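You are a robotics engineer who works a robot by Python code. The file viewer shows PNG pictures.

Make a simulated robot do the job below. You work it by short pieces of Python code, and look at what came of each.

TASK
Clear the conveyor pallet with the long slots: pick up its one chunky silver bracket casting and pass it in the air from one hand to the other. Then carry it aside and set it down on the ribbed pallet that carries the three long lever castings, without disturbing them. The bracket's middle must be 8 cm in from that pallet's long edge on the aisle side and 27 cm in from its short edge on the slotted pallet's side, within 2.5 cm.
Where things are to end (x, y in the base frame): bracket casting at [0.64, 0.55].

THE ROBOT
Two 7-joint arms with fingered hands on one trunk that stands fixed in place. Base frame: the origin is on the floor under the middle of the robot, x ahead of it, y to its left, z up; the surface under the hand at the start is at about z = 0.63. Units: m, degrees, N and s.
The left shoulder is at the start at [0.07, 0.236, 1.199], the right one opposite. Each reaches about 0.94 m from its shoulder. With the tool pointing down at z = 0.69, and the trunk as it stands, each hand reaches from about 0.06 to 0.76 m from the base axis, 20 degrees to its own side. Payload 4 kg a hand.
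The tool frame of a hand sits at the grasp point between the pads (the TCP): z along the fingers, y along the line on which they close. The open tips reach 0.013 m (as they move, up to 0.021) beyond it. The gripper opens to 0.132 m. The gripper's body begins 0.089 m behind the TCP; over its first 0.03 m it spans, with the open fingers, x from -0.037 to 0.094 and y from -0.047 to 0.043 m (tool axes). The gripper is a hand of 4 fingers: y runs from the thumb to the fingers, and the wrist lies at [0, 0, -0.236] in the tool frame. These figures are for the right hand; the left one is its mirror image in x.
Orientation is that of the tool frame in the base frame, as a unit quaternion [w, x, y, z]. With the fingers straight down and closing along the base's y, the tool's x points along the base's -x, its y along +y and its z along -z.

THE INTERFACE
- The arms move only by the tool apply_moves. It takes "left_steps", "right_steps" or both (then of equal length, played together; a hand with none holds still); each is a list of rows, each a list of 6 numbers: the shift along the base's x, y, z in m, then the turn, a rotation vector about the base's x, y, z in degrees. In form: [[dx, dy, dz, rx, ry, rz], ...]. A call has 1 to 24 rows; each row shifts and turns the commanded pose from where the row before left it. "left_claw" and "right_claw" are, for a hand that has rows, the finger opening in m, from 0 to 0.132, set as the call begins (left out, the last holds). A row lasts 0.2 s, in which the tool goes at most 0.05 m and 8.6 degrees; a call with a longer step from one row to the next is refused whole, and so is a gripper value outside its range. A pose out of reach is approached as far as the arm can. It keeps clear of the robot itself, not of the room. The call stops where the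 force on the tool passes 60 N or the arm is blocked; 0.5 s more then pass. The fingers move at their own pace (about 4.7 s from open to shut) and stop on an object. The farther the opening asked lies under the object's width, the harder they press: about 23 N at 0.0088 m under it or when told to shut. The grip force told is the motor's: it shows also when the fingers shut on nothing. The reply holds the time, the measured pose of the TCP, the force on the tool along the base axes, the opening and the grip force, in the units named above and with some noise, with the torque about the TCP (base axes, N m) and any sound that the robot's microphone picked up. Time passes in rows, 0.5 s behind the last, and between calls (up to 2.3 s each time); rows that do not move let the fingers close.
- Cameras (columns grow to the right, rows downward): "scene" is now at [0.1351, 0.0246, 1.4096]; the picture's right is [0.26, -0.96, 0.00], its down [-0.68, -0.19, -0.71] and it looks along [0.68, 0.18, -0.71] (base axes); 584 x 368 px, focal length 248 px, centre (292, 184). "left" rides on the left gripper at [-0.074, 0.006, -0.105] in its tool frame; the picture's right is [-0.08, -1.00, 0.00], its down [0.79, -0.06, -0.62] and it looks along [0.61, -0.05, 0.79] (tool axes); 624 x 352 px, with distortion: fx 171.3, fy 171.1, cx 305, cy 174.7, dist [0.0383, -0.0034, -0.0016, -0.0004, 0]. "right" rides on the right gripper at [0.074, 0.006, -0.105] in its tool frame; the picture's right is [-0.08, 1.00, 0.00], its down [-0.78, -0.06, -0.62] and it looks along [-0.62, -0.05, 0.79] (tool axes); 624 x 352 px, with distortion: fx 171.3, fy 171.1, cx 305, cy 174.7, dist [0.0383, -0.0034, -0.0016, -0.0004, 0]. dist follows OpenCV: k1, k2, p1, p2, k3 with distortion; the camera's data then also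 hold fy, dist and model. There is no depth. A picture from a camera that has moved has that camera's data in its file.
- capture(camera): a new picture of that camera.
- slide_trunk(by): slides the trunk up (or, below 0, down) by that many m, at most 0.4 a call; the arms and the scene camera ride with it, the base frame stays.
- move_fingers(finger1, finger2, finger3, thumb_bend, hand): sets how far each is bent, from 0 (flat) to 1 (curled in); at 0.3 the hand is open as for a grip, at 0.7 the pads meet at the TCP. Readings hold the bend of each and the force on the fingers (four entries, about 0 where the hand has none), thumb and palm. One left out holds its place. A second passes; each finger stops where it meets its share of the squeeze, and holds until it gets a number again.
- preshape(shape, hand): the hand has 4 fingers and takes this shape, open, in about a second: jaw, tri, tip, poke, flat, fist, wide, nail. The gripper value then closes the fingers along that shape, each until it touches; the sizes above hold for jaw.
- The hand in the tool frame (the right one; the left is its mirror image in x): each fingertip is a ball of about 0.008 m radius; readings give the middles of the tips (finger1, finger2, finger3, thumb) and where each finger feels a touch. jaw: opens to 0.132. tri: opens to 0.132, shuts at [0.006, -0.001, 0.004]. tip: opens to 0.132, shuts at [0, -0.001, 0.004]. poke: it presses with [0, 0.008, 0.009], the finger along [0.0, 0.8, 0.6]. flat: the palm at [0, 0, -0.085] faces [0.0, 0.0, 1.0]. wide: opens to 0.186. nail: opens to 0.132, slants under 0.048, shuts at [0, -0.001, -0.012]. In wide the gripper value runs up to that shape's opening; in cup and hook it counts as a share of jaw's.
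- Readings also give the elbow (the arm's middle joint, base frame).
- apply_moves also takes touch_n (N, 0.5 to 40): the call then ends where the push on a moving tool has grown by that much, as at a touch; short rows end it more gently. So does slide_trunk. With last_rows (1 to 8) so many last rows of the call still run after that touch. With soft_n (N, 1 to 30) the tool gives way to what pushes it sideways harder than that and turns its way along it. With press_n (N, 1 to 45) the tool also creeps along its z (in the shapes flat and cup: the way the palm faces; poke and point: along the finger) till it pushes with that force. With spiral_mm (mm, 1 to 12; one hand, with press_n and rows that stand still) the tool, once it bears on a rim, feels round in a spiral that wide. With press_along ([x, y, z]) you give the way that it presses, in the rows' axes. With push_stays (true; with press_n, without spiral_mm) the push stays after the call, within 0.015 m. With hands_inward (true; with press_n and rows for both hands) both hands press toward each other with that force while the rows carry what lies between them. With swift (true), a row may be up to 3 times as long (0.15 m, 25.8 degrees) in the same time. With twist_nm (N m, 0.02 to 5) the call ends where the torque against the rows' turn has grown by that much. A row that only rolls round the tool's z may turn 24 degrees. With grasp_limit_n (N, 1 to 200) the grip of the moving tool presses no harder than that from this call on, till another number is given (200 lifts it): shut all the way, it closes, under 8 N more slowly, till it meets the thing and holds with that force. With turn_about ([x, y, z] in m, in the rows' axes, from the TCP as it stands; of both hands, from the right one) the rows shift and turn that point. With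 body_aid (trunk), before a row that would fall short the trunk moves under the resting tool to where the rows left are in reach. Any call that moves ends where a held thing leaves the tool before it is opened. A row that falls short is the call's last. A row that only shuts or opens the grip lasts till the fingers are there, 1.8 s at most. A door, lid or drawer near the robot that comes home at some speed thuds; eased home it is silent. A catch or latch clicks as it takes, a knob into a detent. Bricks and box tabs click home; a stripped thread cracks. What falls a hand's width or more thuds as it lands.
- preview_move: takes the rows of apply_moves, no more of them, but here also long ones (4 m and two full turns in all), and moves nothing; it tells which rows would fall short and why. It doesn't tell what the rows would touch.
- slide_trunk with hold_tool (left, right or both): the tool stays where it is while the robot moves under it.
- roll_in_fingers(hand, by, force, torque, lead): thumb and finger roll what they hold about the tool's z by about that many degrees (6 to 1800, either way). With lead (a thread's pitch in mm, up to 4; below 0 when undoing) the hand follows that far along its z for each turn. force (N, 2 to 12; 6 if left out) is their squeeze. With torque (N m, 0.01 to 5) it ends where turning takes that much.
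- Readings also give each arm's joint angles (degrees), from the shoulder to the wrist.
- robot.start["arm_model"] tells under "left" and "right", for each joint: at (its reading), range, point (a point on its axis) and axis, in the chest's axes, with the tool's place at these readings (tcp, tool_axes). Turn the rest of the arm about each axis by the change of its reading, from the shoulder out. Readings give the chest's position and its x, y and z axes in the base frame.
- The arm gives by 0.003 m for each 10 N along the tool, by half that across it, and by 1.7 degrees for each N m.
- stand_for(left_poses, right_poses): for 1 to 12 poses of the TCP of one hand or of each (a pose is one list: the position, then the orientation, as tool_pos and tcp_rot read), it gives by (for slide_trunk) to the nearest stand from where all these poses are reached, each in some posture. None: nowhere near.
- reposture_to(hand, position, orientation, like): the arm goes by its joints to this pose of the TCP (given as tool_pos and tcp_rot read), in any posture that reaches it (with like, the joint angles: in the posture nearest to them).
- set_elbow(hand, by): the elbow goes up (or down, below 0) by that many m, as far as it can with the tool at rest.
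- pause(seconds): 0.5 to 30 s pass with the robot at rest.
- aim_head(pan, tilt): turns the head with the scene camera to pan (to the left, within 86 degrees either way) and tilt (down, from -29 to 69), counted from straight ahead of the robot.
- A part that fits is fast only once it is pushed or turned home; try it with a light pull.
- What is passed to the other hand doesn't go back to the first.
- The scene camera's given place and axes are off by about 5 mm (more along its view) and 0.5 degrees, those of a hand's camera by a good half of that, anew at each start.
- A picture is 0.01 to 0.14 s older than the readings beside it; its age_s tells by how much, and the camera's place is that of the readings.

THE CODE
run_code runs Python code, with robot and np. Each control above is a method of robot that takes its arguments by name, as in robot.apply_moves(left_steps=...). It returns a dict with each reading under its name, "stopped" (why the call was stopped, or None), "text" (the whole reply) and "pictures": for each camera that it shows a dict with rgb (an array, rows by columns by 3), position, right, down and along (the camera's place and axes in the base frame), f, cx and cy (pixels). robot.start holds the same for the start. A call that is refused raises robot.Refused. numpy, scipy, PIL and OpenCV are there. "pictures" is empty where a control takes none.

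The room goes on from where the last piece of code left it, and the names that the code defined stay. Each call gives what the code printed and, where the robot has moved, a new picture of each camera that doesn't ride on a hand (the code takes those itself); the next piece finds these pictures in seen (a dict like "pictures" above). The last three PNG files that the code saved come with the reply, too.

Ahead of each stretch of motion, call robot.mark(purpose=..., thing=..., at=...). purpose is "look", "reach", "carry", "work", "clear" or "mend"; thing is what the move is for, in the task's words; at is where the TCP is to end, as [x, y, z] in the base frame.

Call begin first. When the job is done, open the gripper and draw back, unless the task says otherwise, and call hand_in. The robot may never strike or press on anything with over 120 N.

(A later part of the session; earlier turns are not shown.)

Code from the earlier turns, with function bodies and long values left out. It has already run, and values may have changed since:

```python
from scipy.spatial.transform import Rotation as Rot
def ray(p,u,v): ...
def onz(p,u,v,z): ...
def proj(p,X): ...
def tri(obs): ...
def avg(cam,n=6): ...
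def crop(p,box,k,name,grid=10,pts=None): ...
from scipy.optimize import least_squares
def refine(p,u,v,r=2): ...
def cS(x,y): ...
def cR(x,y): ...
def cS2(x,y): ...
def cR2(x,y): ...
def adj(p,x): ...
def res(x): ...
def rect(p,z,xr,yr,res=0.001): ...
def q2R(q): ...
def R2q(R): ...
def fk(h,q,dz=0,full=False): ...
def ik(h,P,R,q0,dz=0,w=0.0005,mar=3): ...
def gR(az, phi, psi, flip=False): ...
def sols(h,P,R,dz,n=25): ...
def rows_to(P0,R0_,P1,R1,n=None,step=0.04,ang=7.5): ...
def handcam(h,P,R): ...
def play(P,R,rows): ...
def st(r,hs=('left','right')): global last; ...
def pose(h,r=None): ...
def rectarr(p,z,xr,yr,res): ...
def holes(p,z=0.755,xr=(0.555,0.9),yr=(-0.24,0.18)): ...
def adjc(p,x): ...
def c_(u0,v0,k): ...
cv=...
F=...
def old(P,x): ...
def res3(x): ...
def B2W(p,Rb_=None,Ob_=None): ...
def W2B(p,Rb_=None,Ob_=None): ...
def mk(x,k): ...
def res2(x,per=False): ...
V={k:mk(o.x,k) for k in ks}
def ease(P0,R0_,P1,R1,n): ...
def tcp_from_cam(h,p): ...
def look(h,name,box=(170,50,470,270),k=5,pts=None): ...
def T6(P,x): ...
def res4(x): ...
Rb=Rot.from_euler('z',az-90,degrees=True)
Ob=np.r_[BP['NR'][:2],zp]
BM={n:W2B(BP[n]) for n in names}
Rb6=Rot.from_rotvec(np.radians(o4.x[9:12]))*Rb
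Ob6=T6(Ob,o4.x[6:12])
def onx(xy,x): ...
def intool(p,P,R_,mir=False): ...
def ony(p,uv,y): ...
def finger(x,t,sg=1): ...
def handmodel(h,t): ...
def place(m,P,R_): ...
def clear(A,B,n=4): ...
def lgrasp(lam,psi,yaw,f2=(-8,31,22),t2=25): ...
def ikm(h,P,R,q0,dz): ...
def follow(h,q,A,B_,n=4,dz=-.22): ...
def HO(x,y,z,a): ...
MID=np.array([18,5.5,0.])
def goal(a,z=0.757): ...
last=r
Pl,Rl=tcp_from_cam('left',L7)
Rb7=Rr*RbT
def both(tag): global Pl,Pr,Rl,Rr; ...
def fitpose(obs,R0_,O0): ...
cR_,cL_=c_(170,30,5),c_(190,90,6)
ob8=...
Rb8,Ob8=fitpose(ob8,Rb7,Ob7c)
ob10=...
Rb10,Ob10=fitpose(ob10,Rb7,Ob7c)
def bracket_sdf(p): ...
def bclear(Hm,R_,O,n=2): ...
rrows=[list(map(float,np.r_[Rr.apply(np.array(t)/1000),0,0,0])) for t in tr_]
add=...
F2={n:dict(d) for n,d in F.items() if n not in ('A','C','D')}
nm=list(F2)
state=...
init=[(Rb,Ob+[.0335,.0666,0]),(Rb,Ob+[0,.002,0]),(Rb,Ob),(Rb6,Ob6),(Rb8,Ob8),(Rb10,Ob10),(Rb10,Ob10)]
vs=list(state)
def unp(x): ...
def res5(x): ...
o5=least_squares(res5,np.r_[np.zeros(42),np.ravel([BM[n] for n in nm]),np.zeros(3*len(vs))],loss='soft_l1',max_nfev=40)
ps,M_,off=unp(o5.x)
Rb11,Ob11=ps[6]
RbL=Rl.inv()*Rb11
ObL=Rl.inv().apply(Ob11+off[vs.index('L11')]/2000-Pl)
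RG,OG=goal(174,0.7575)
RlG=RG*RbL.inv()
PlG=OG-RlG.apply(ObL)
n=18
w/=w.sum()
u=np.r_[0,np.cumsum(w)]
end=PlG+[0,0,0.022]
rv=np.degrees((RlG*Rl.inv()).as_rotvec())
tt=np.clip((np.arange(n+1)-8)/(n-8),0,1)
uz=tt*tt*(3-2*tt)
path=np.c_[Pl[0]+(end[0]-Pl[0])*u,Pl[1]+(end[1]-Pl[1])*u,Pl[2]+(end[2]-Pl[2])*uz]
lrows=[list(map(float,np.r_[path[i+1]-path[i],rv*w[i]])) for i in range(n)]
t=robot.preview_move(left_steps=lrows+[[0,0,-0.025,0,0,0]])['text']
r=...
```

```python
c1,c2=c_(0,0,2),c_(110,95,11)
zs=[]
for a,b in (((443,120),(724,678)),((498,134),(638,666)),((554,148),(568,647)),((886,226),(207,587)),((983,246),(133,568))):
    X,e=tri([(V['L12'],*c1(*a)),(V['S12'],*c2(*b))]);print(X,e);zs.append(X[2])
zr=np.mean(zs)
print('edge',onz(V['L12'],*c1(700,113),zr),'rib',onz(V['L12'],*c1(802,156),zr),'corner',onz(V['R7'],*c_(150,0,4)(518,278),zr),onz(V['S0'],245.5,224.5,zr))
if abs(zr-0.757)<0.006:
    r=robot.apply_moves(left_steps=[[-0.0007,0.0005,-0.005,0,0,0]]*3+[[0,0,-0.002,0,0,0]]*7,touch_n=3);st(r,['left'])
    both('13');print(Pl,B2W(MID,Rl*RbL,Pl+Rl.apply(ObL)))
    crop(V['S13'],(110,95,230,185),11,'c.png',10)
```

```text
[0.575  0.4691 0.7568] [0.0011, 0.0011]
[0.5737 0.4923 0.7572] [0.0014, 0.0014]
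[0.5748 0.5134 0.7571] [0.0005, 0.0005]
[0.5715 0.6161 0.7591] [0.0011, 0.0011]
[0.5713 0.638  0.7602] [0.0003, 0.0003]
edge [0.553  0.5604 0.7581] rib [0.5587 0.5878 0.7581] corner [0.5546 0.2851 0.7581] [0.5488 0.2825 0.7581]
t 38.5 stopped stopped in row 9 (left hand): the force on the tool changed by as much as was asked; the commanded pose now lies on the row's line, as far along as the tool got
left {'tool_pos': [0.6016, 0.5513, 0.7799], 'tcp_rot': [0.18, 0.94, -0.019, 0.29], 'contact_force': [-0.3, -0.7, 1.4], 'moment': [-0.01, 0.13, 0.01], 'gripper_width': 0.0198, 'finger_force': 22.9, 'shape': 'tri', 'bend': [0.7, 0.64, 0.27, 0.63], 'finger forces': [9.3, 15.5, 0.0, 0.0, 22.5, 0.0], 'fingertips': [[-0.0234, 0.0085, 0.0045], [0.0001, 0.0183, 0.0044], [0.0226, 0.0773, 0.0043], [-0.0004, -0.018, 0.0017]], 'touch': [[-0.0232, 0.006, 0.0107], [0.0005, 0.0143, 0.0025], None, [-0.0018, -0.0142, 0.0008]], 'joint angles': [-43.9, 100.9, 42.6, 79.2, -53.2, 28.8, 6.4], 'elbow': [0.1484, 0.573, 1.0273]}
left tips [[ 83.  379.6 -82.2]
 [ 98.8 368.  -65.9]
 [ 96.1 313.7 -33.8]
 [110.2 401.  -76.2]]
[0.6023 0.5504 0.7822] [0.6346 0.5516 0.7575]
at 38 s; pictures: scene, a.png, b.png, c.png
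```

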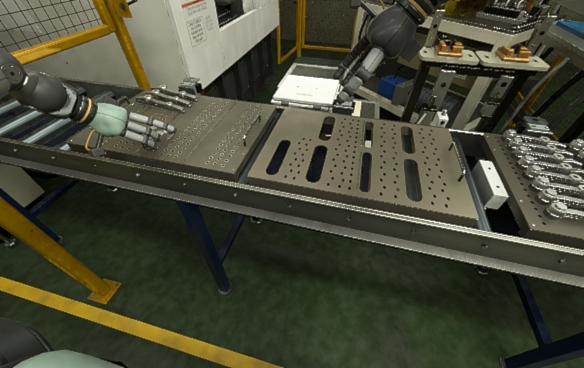

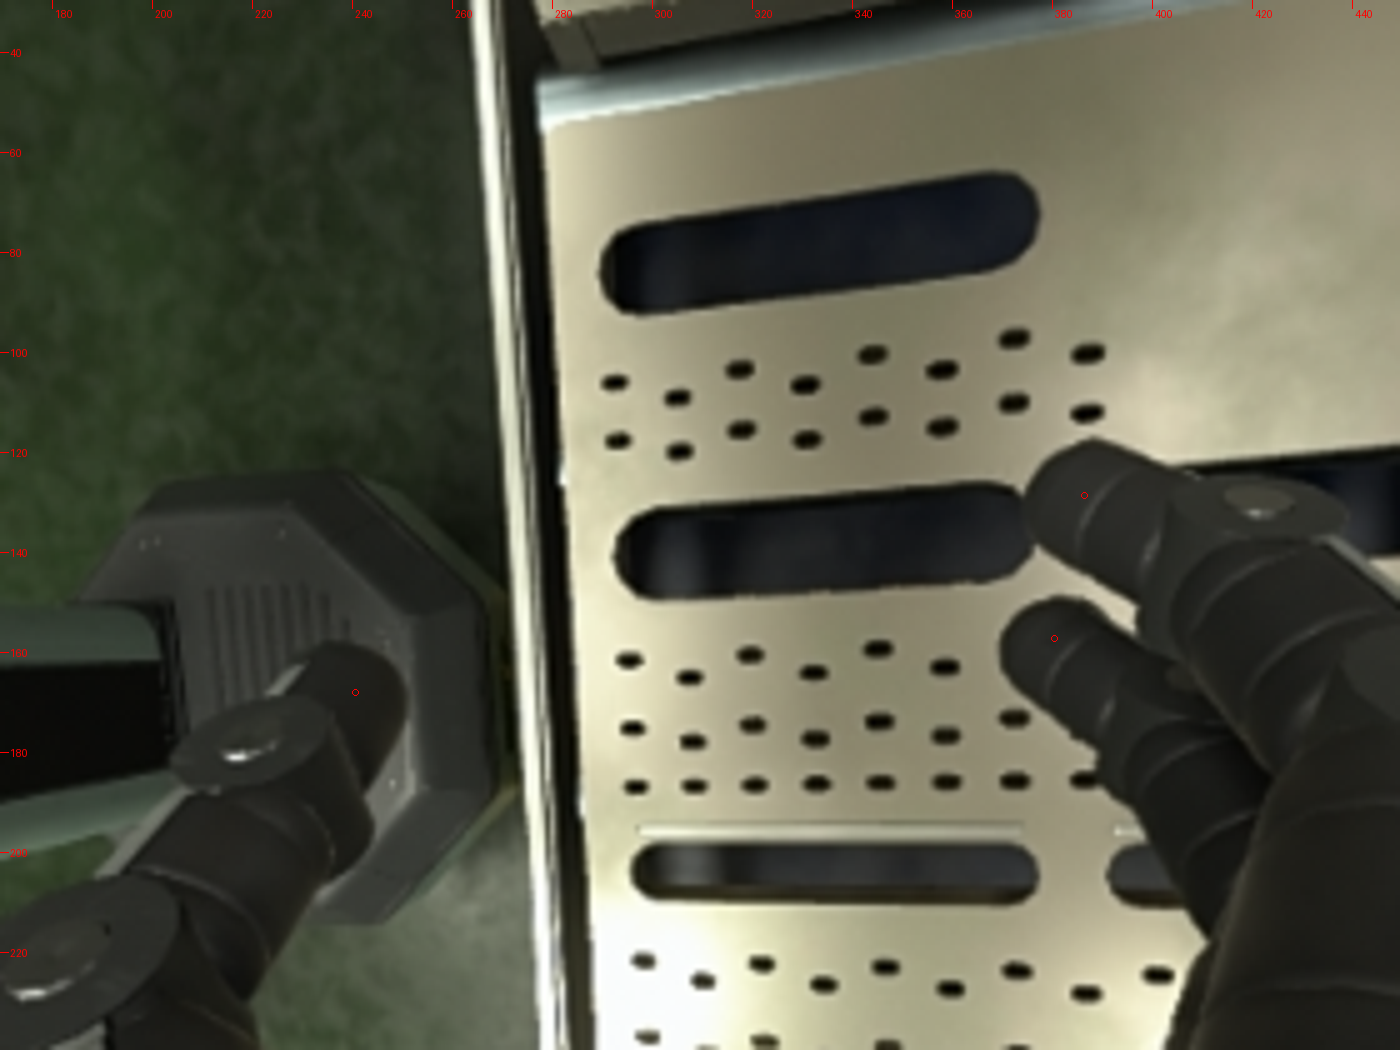

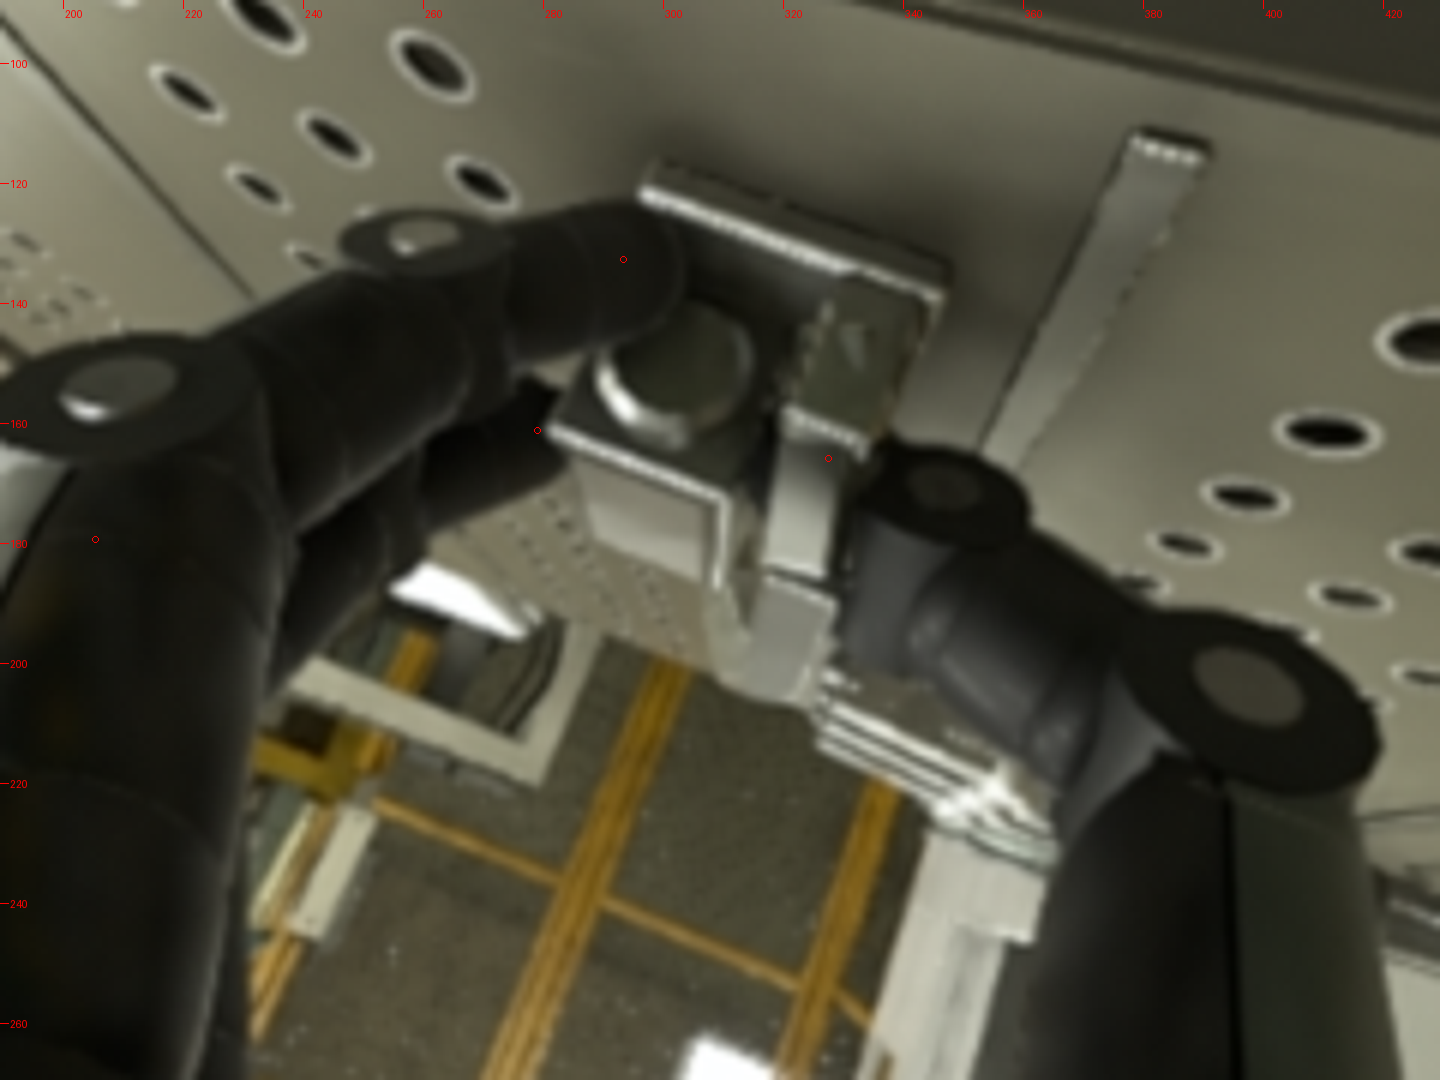

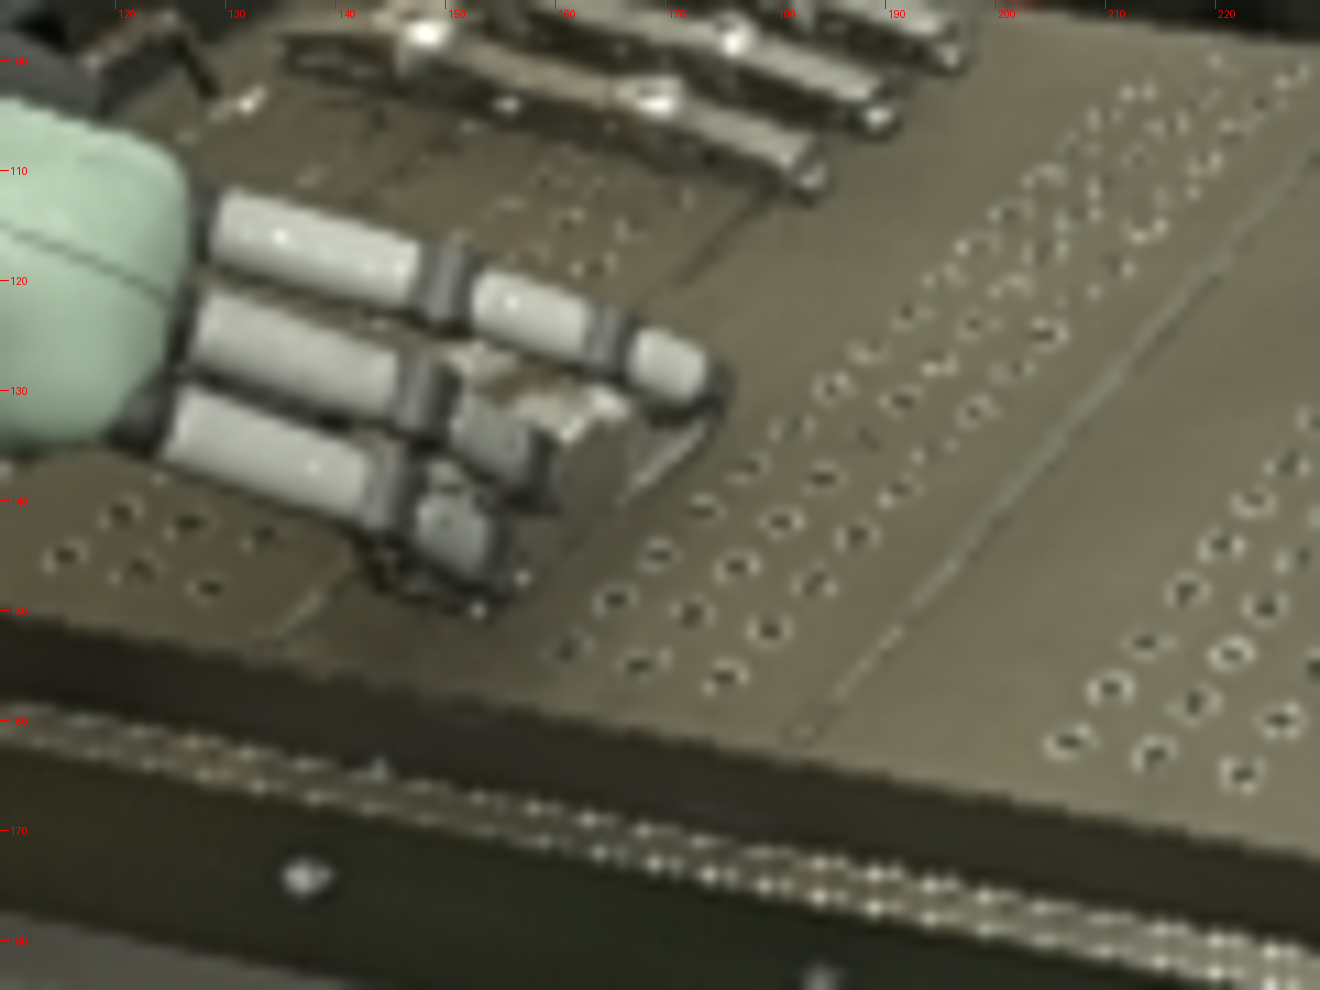

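```python
Rb13=Rl*RbL;Ob13=Pl+Rl.apply(ObL)
seq=[(0,0,0)]*3+[(0.7,0,0.3),(1,0,0.7),(1,0,1),(1,0.5,1.5)]+[tuple(np.array([.25,.55,.8])*k) for k in (4,9,18,28,32,30,20,9)]
lrows=[list(map(float,np.r_[Rb13.apply(np.array(t)/1000),0,0,0])) for t in seq]
ok=True
for i,(P,R_) in enumerate(play(Pl,Rl,lrows)):
    t=min(2.8*i,35);Hm=place(handmodel('left',[8+t*1.3,18+t,100,19+t]),P*1000,R_)
    c=bclear(Hm,Rb13,Ob13,2);mz=min((a[:,2]-a[:,3]).min() for a in Hm.values())-758
    print(i,P,c,round(mz,1))
    if i>=5 and (c[0][0]<2 or mz<2): ok=False
t=robot.preview_move(left_steps=lrows)['text'];print(t[:100],ok)
if ok and t.startswith('every'):
    robot.mark(purpose='clear',thing='bracket casting',at=[float(v) for v in P])
    r=robot.apply_moves(left_steps=lrows,left_claw=0.09);st(r)
    both('14')
    crop(V['L14'],(240,30,400,170),8,'b.png',10)
    crop(V['S14'],(110,80,230,170),11,'c.png',10)
    crop(V['S1'],(110,80,230,170),11,'a.png',10)
```

```text
0 [0.6023 0.5504 0.7822] [(-4.7, 'f2', 'block'), (-2.0, 'f1', 'base')] 2.5
1 [0.6023 0.5504 0.7822] [(-2.1, 'f2', 'block'), (-0.7, 'f1', 'base')] 3.7
2 [0.6023 0.5504 0.7822] [(0.2, 'th', 'base'), (0.5, 'f2', 'block')] 4.7
3 [0.6024 0.5511 0.7825] [(-0.2, 'th', 'base'), (2.5, 'f2', 'block')] 4.0
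4 [0.6025 0.5521 0.7832] [(1.1, 'th', 'base'), (4.2, 'f2', 'block')] 3.8
5 [0.6026 0.5531 0.7842] [(3.7, 'th', 'base'), (6.2, 'f2', 'block')] 3.9
6 [0.6022 0.5542 0.7857] [(6.9, 'th', 'base'), (8.5, 'f2', 'block')] 4.5
7 [0.6001 0.5554 0.7889] [(11.2, 'th', 'base'), (11.8, 'f2', 'block')] 6.8
8 [0.5955 0.5582 0.7961] [(14.6, 'th', 'arch'), (17.2, 'f2', 'block')] 13.1
9 [0.5861 0.5637 0.8105] [(19.8, 'th', 'arch'), (30.6, 'f2', 'block')] 26.5
10 [0.5715 0.5723 0.8329] [(39.0, 'th', 'arch'), (55.4, 'th', 'block')] 48.0
11 [0.5548 0.5821 0.8585] [(67.2, 'th', 'arch'), (83.0, 'th', 'block')] 72.6
12 [0.5392 0.5913 0.8825] [(95.6, 'th', 'arch'), (110.9, 'th', 'block')] 95.6
13 [0.5288 0.5975 0.8985] [(114.9, 'th', 'arch'), (129.2, 'f2', 'arch')] 111.1
14 [0.5241 0.6002 0.9057] [(123.4, 'th', 'arch'), (137.3, 'f2', 'arch')] 118.2
every row is in reach
left fingertips at the last pose, as now bent (base frame): [[0.505, 0.59, 0.8 True
t 43.6 stopped None
left {'tool_pos': [0.5231, 0.6015, 0.9045], 'tcp_rot': [0.179, 0.939, -0.018, 0.293], 'contact_force': [0.1, -0.1, 0.6], 'moment': [0.01, 0.01, 0.01], 'gripper_width': 0.0917, 'finger_force': 0.1, 'shape': 'tri', 'bend': [0.43, 0.42, 0.01, 0.42], 'finger forces': [0.0, 0.1, 0.0, 0.0, 0.0, 0.0], 'fingertips': [[-0.0231, 0.0529, 0.0046], [0.0008, 0.0538, 0.0048], [0.023, 0.1027, -0.0128], [-0.0001, -0.0542, 0.0038]], 'joint angles': [-16.0, 98.7, 38.8, 71.4, -83.9, 29.0, -8.9], 'elbow': [0.1141, 0.5794, 1.0442]}
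right {'tool_pos': [0.6369, 0.0485, 0.9691], 'tcp_rot': [-0.247, 0.684, 0.671, 0.149], 'contact_force': [-0.5, -0.7, 0.3], 'moment': [0.03, 0.01, 0.02], 'gripper_width': 0.0899, 'finger_force': 0.0, 'shape': 'tri', 'bend': [0.43, 0.43, 0.01, 0.43], 'finger forces': [0.0, 0.1, 0.0, 0.1, 0.0, 0.0], 'fingertips': [[0.0226, 0.0532, 0.0054], [0.0005, 0.0532, 0.0046], [-0.0225, 0.1017, -0.0121], [-0.0004, -0.0541, 0.0041]], 'joint angles': [123.4, -1.7, -121.2, 39.7, -69.9, 74.6, 146.3], 'elbow': [0.3676, -0.1971, 1.1583]}
left tips [[  3.3 408.2  55.8]
 [ 22.7 404.2  69.2]
 [ 15.7 367.1 111.2]
 [ 60.2 499.   33.6]]
at 44 s; pictures: scene, b.png, c.png, a.png
```

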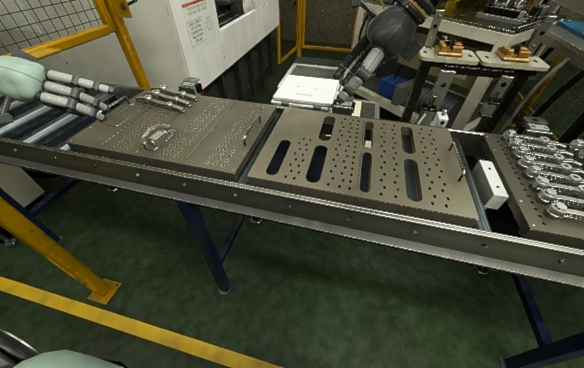

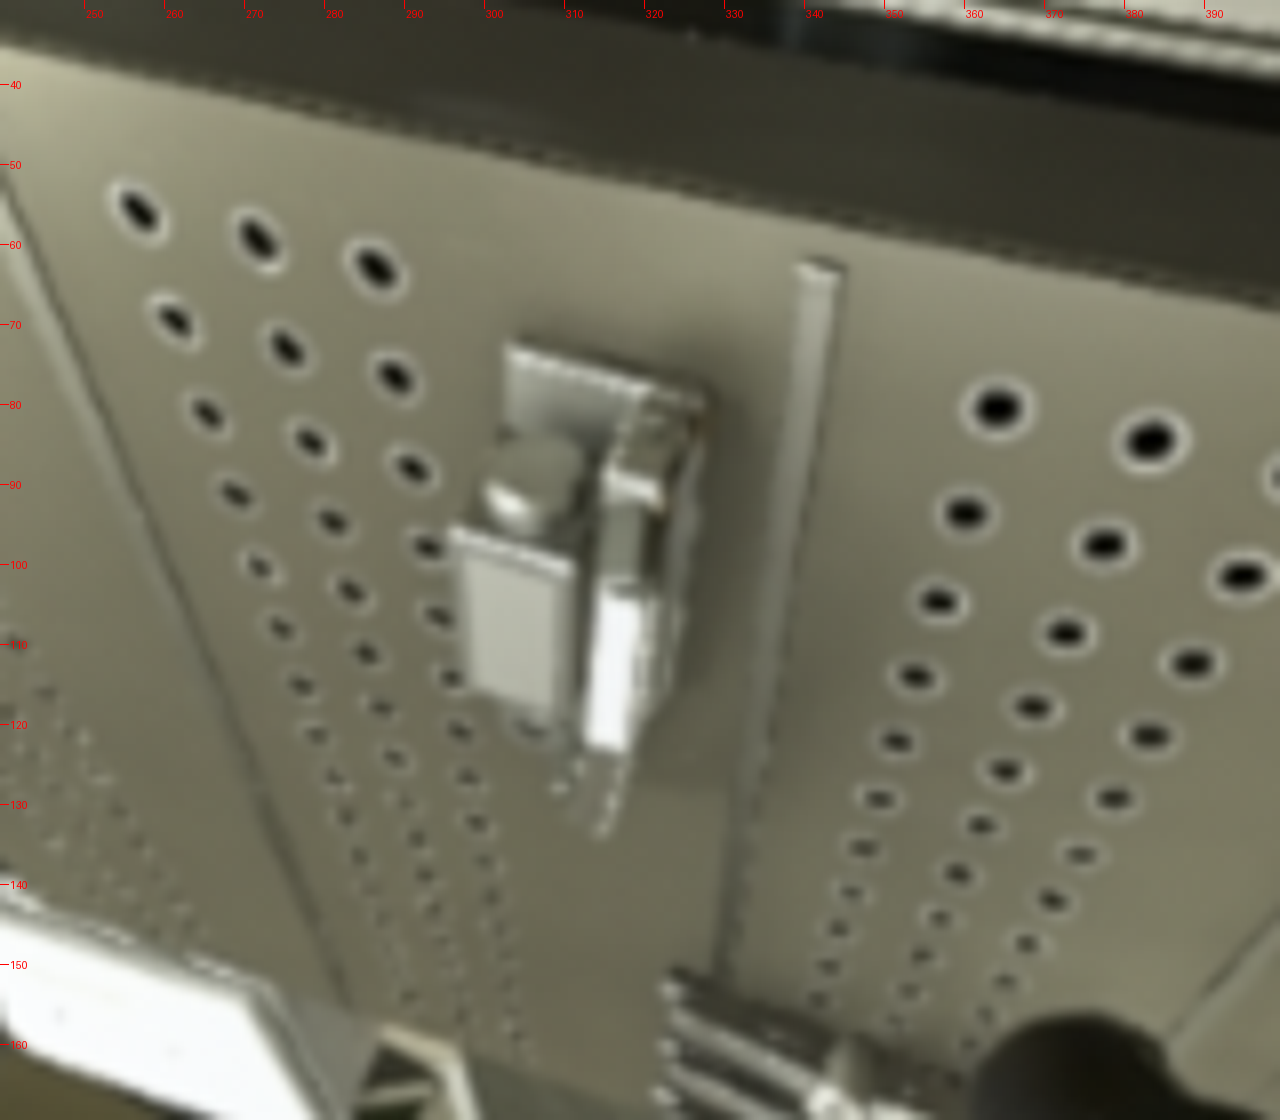

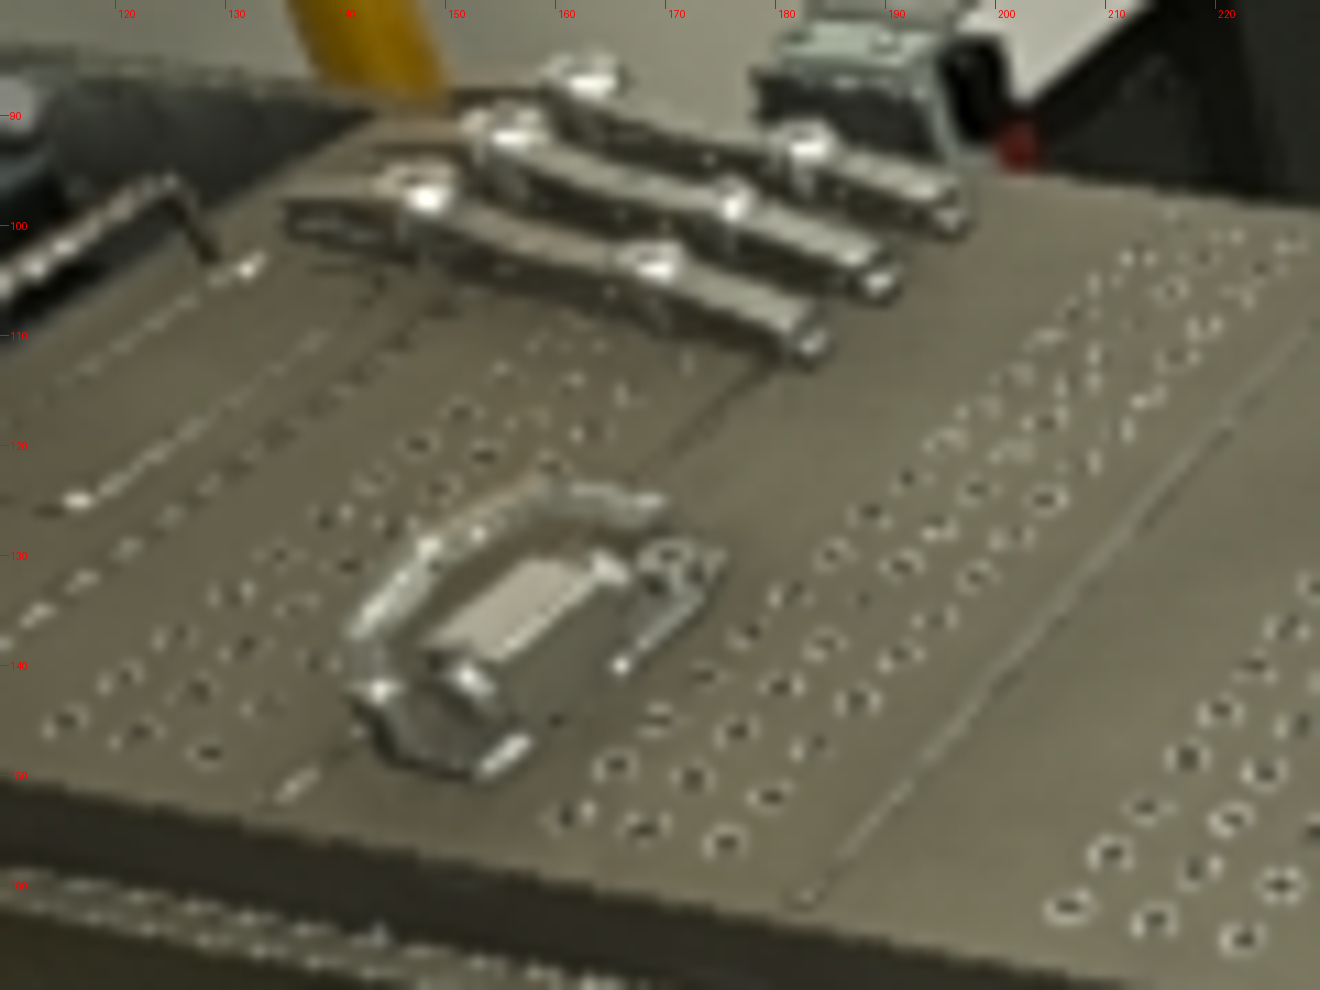

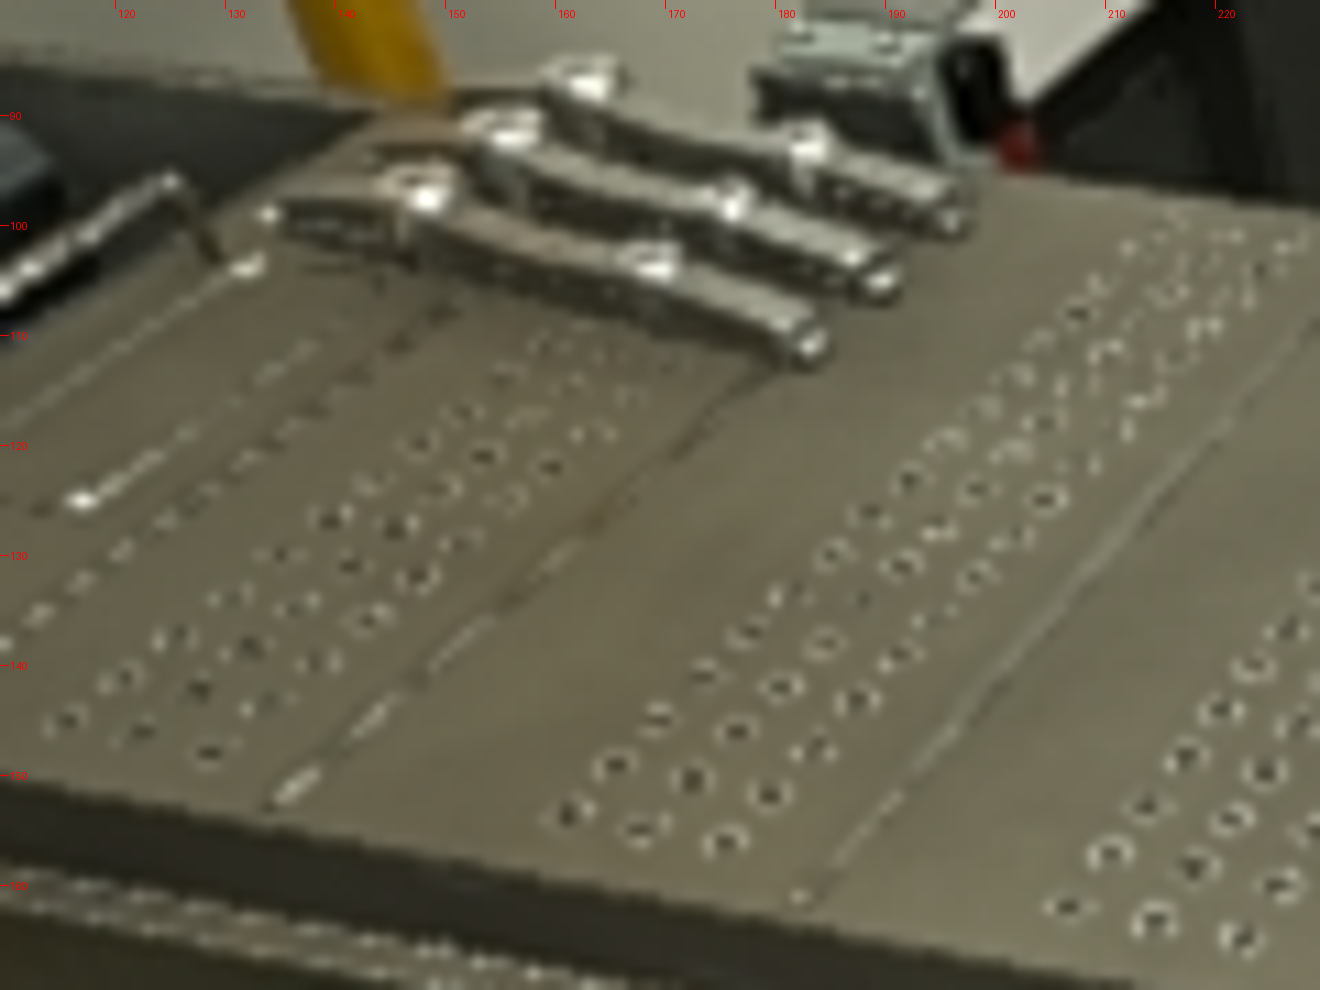

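```python
c1,c2=c_(240,30,8),c_(110,80,11)
Rf,Of=fitpose({'L14':(c1,dict(bNL=(508,352),NL=(450,528),FL=(574,568),NR=(470,690),FR=(562,720),Di=(600,592),Do=(642,600),Ci=(585,742),Co=(627,753),ear=(635,488))),
'S14':(c2,dict(bNL=(483,768),boss=(667,556),NL=(492,660),FL=(430,645),FR=(535,558),bTip=(722,555)))},Rb13,Ob13)
m=B2W(MID,Rf,Of);edge=onz(V['L14'],*c1(640,180),zr)
print(m,Rf.as_euler('xyz',degrees=True),'from aisle edge',m[0]-edge[0],'from short edge',m[1]-0.284)
```

```text
res [ 0.4 -0.7 -0.1  0.1 -0.2 -0.2 -0.3 -0.4  1.  -0.2 -0.3  0.   0.1  0.5  0.4  0.  -0.  -0.  -0.1 -0.4  0.2 -0.3  0.2 -0.2  0.5 -0.7 -0.7 -0.8 -0.
 -0.7  0.6 -0.4]
[0.6327 0.5508 0.7584] [ 0.758   0.691  85.1359] from aisle edge 0.08052110116285693 from short edge 0.26683440800274977
at 44 s; pictures: none, as the robot has not moved
```

Request:
hand_in()

```text
Handed in.
```

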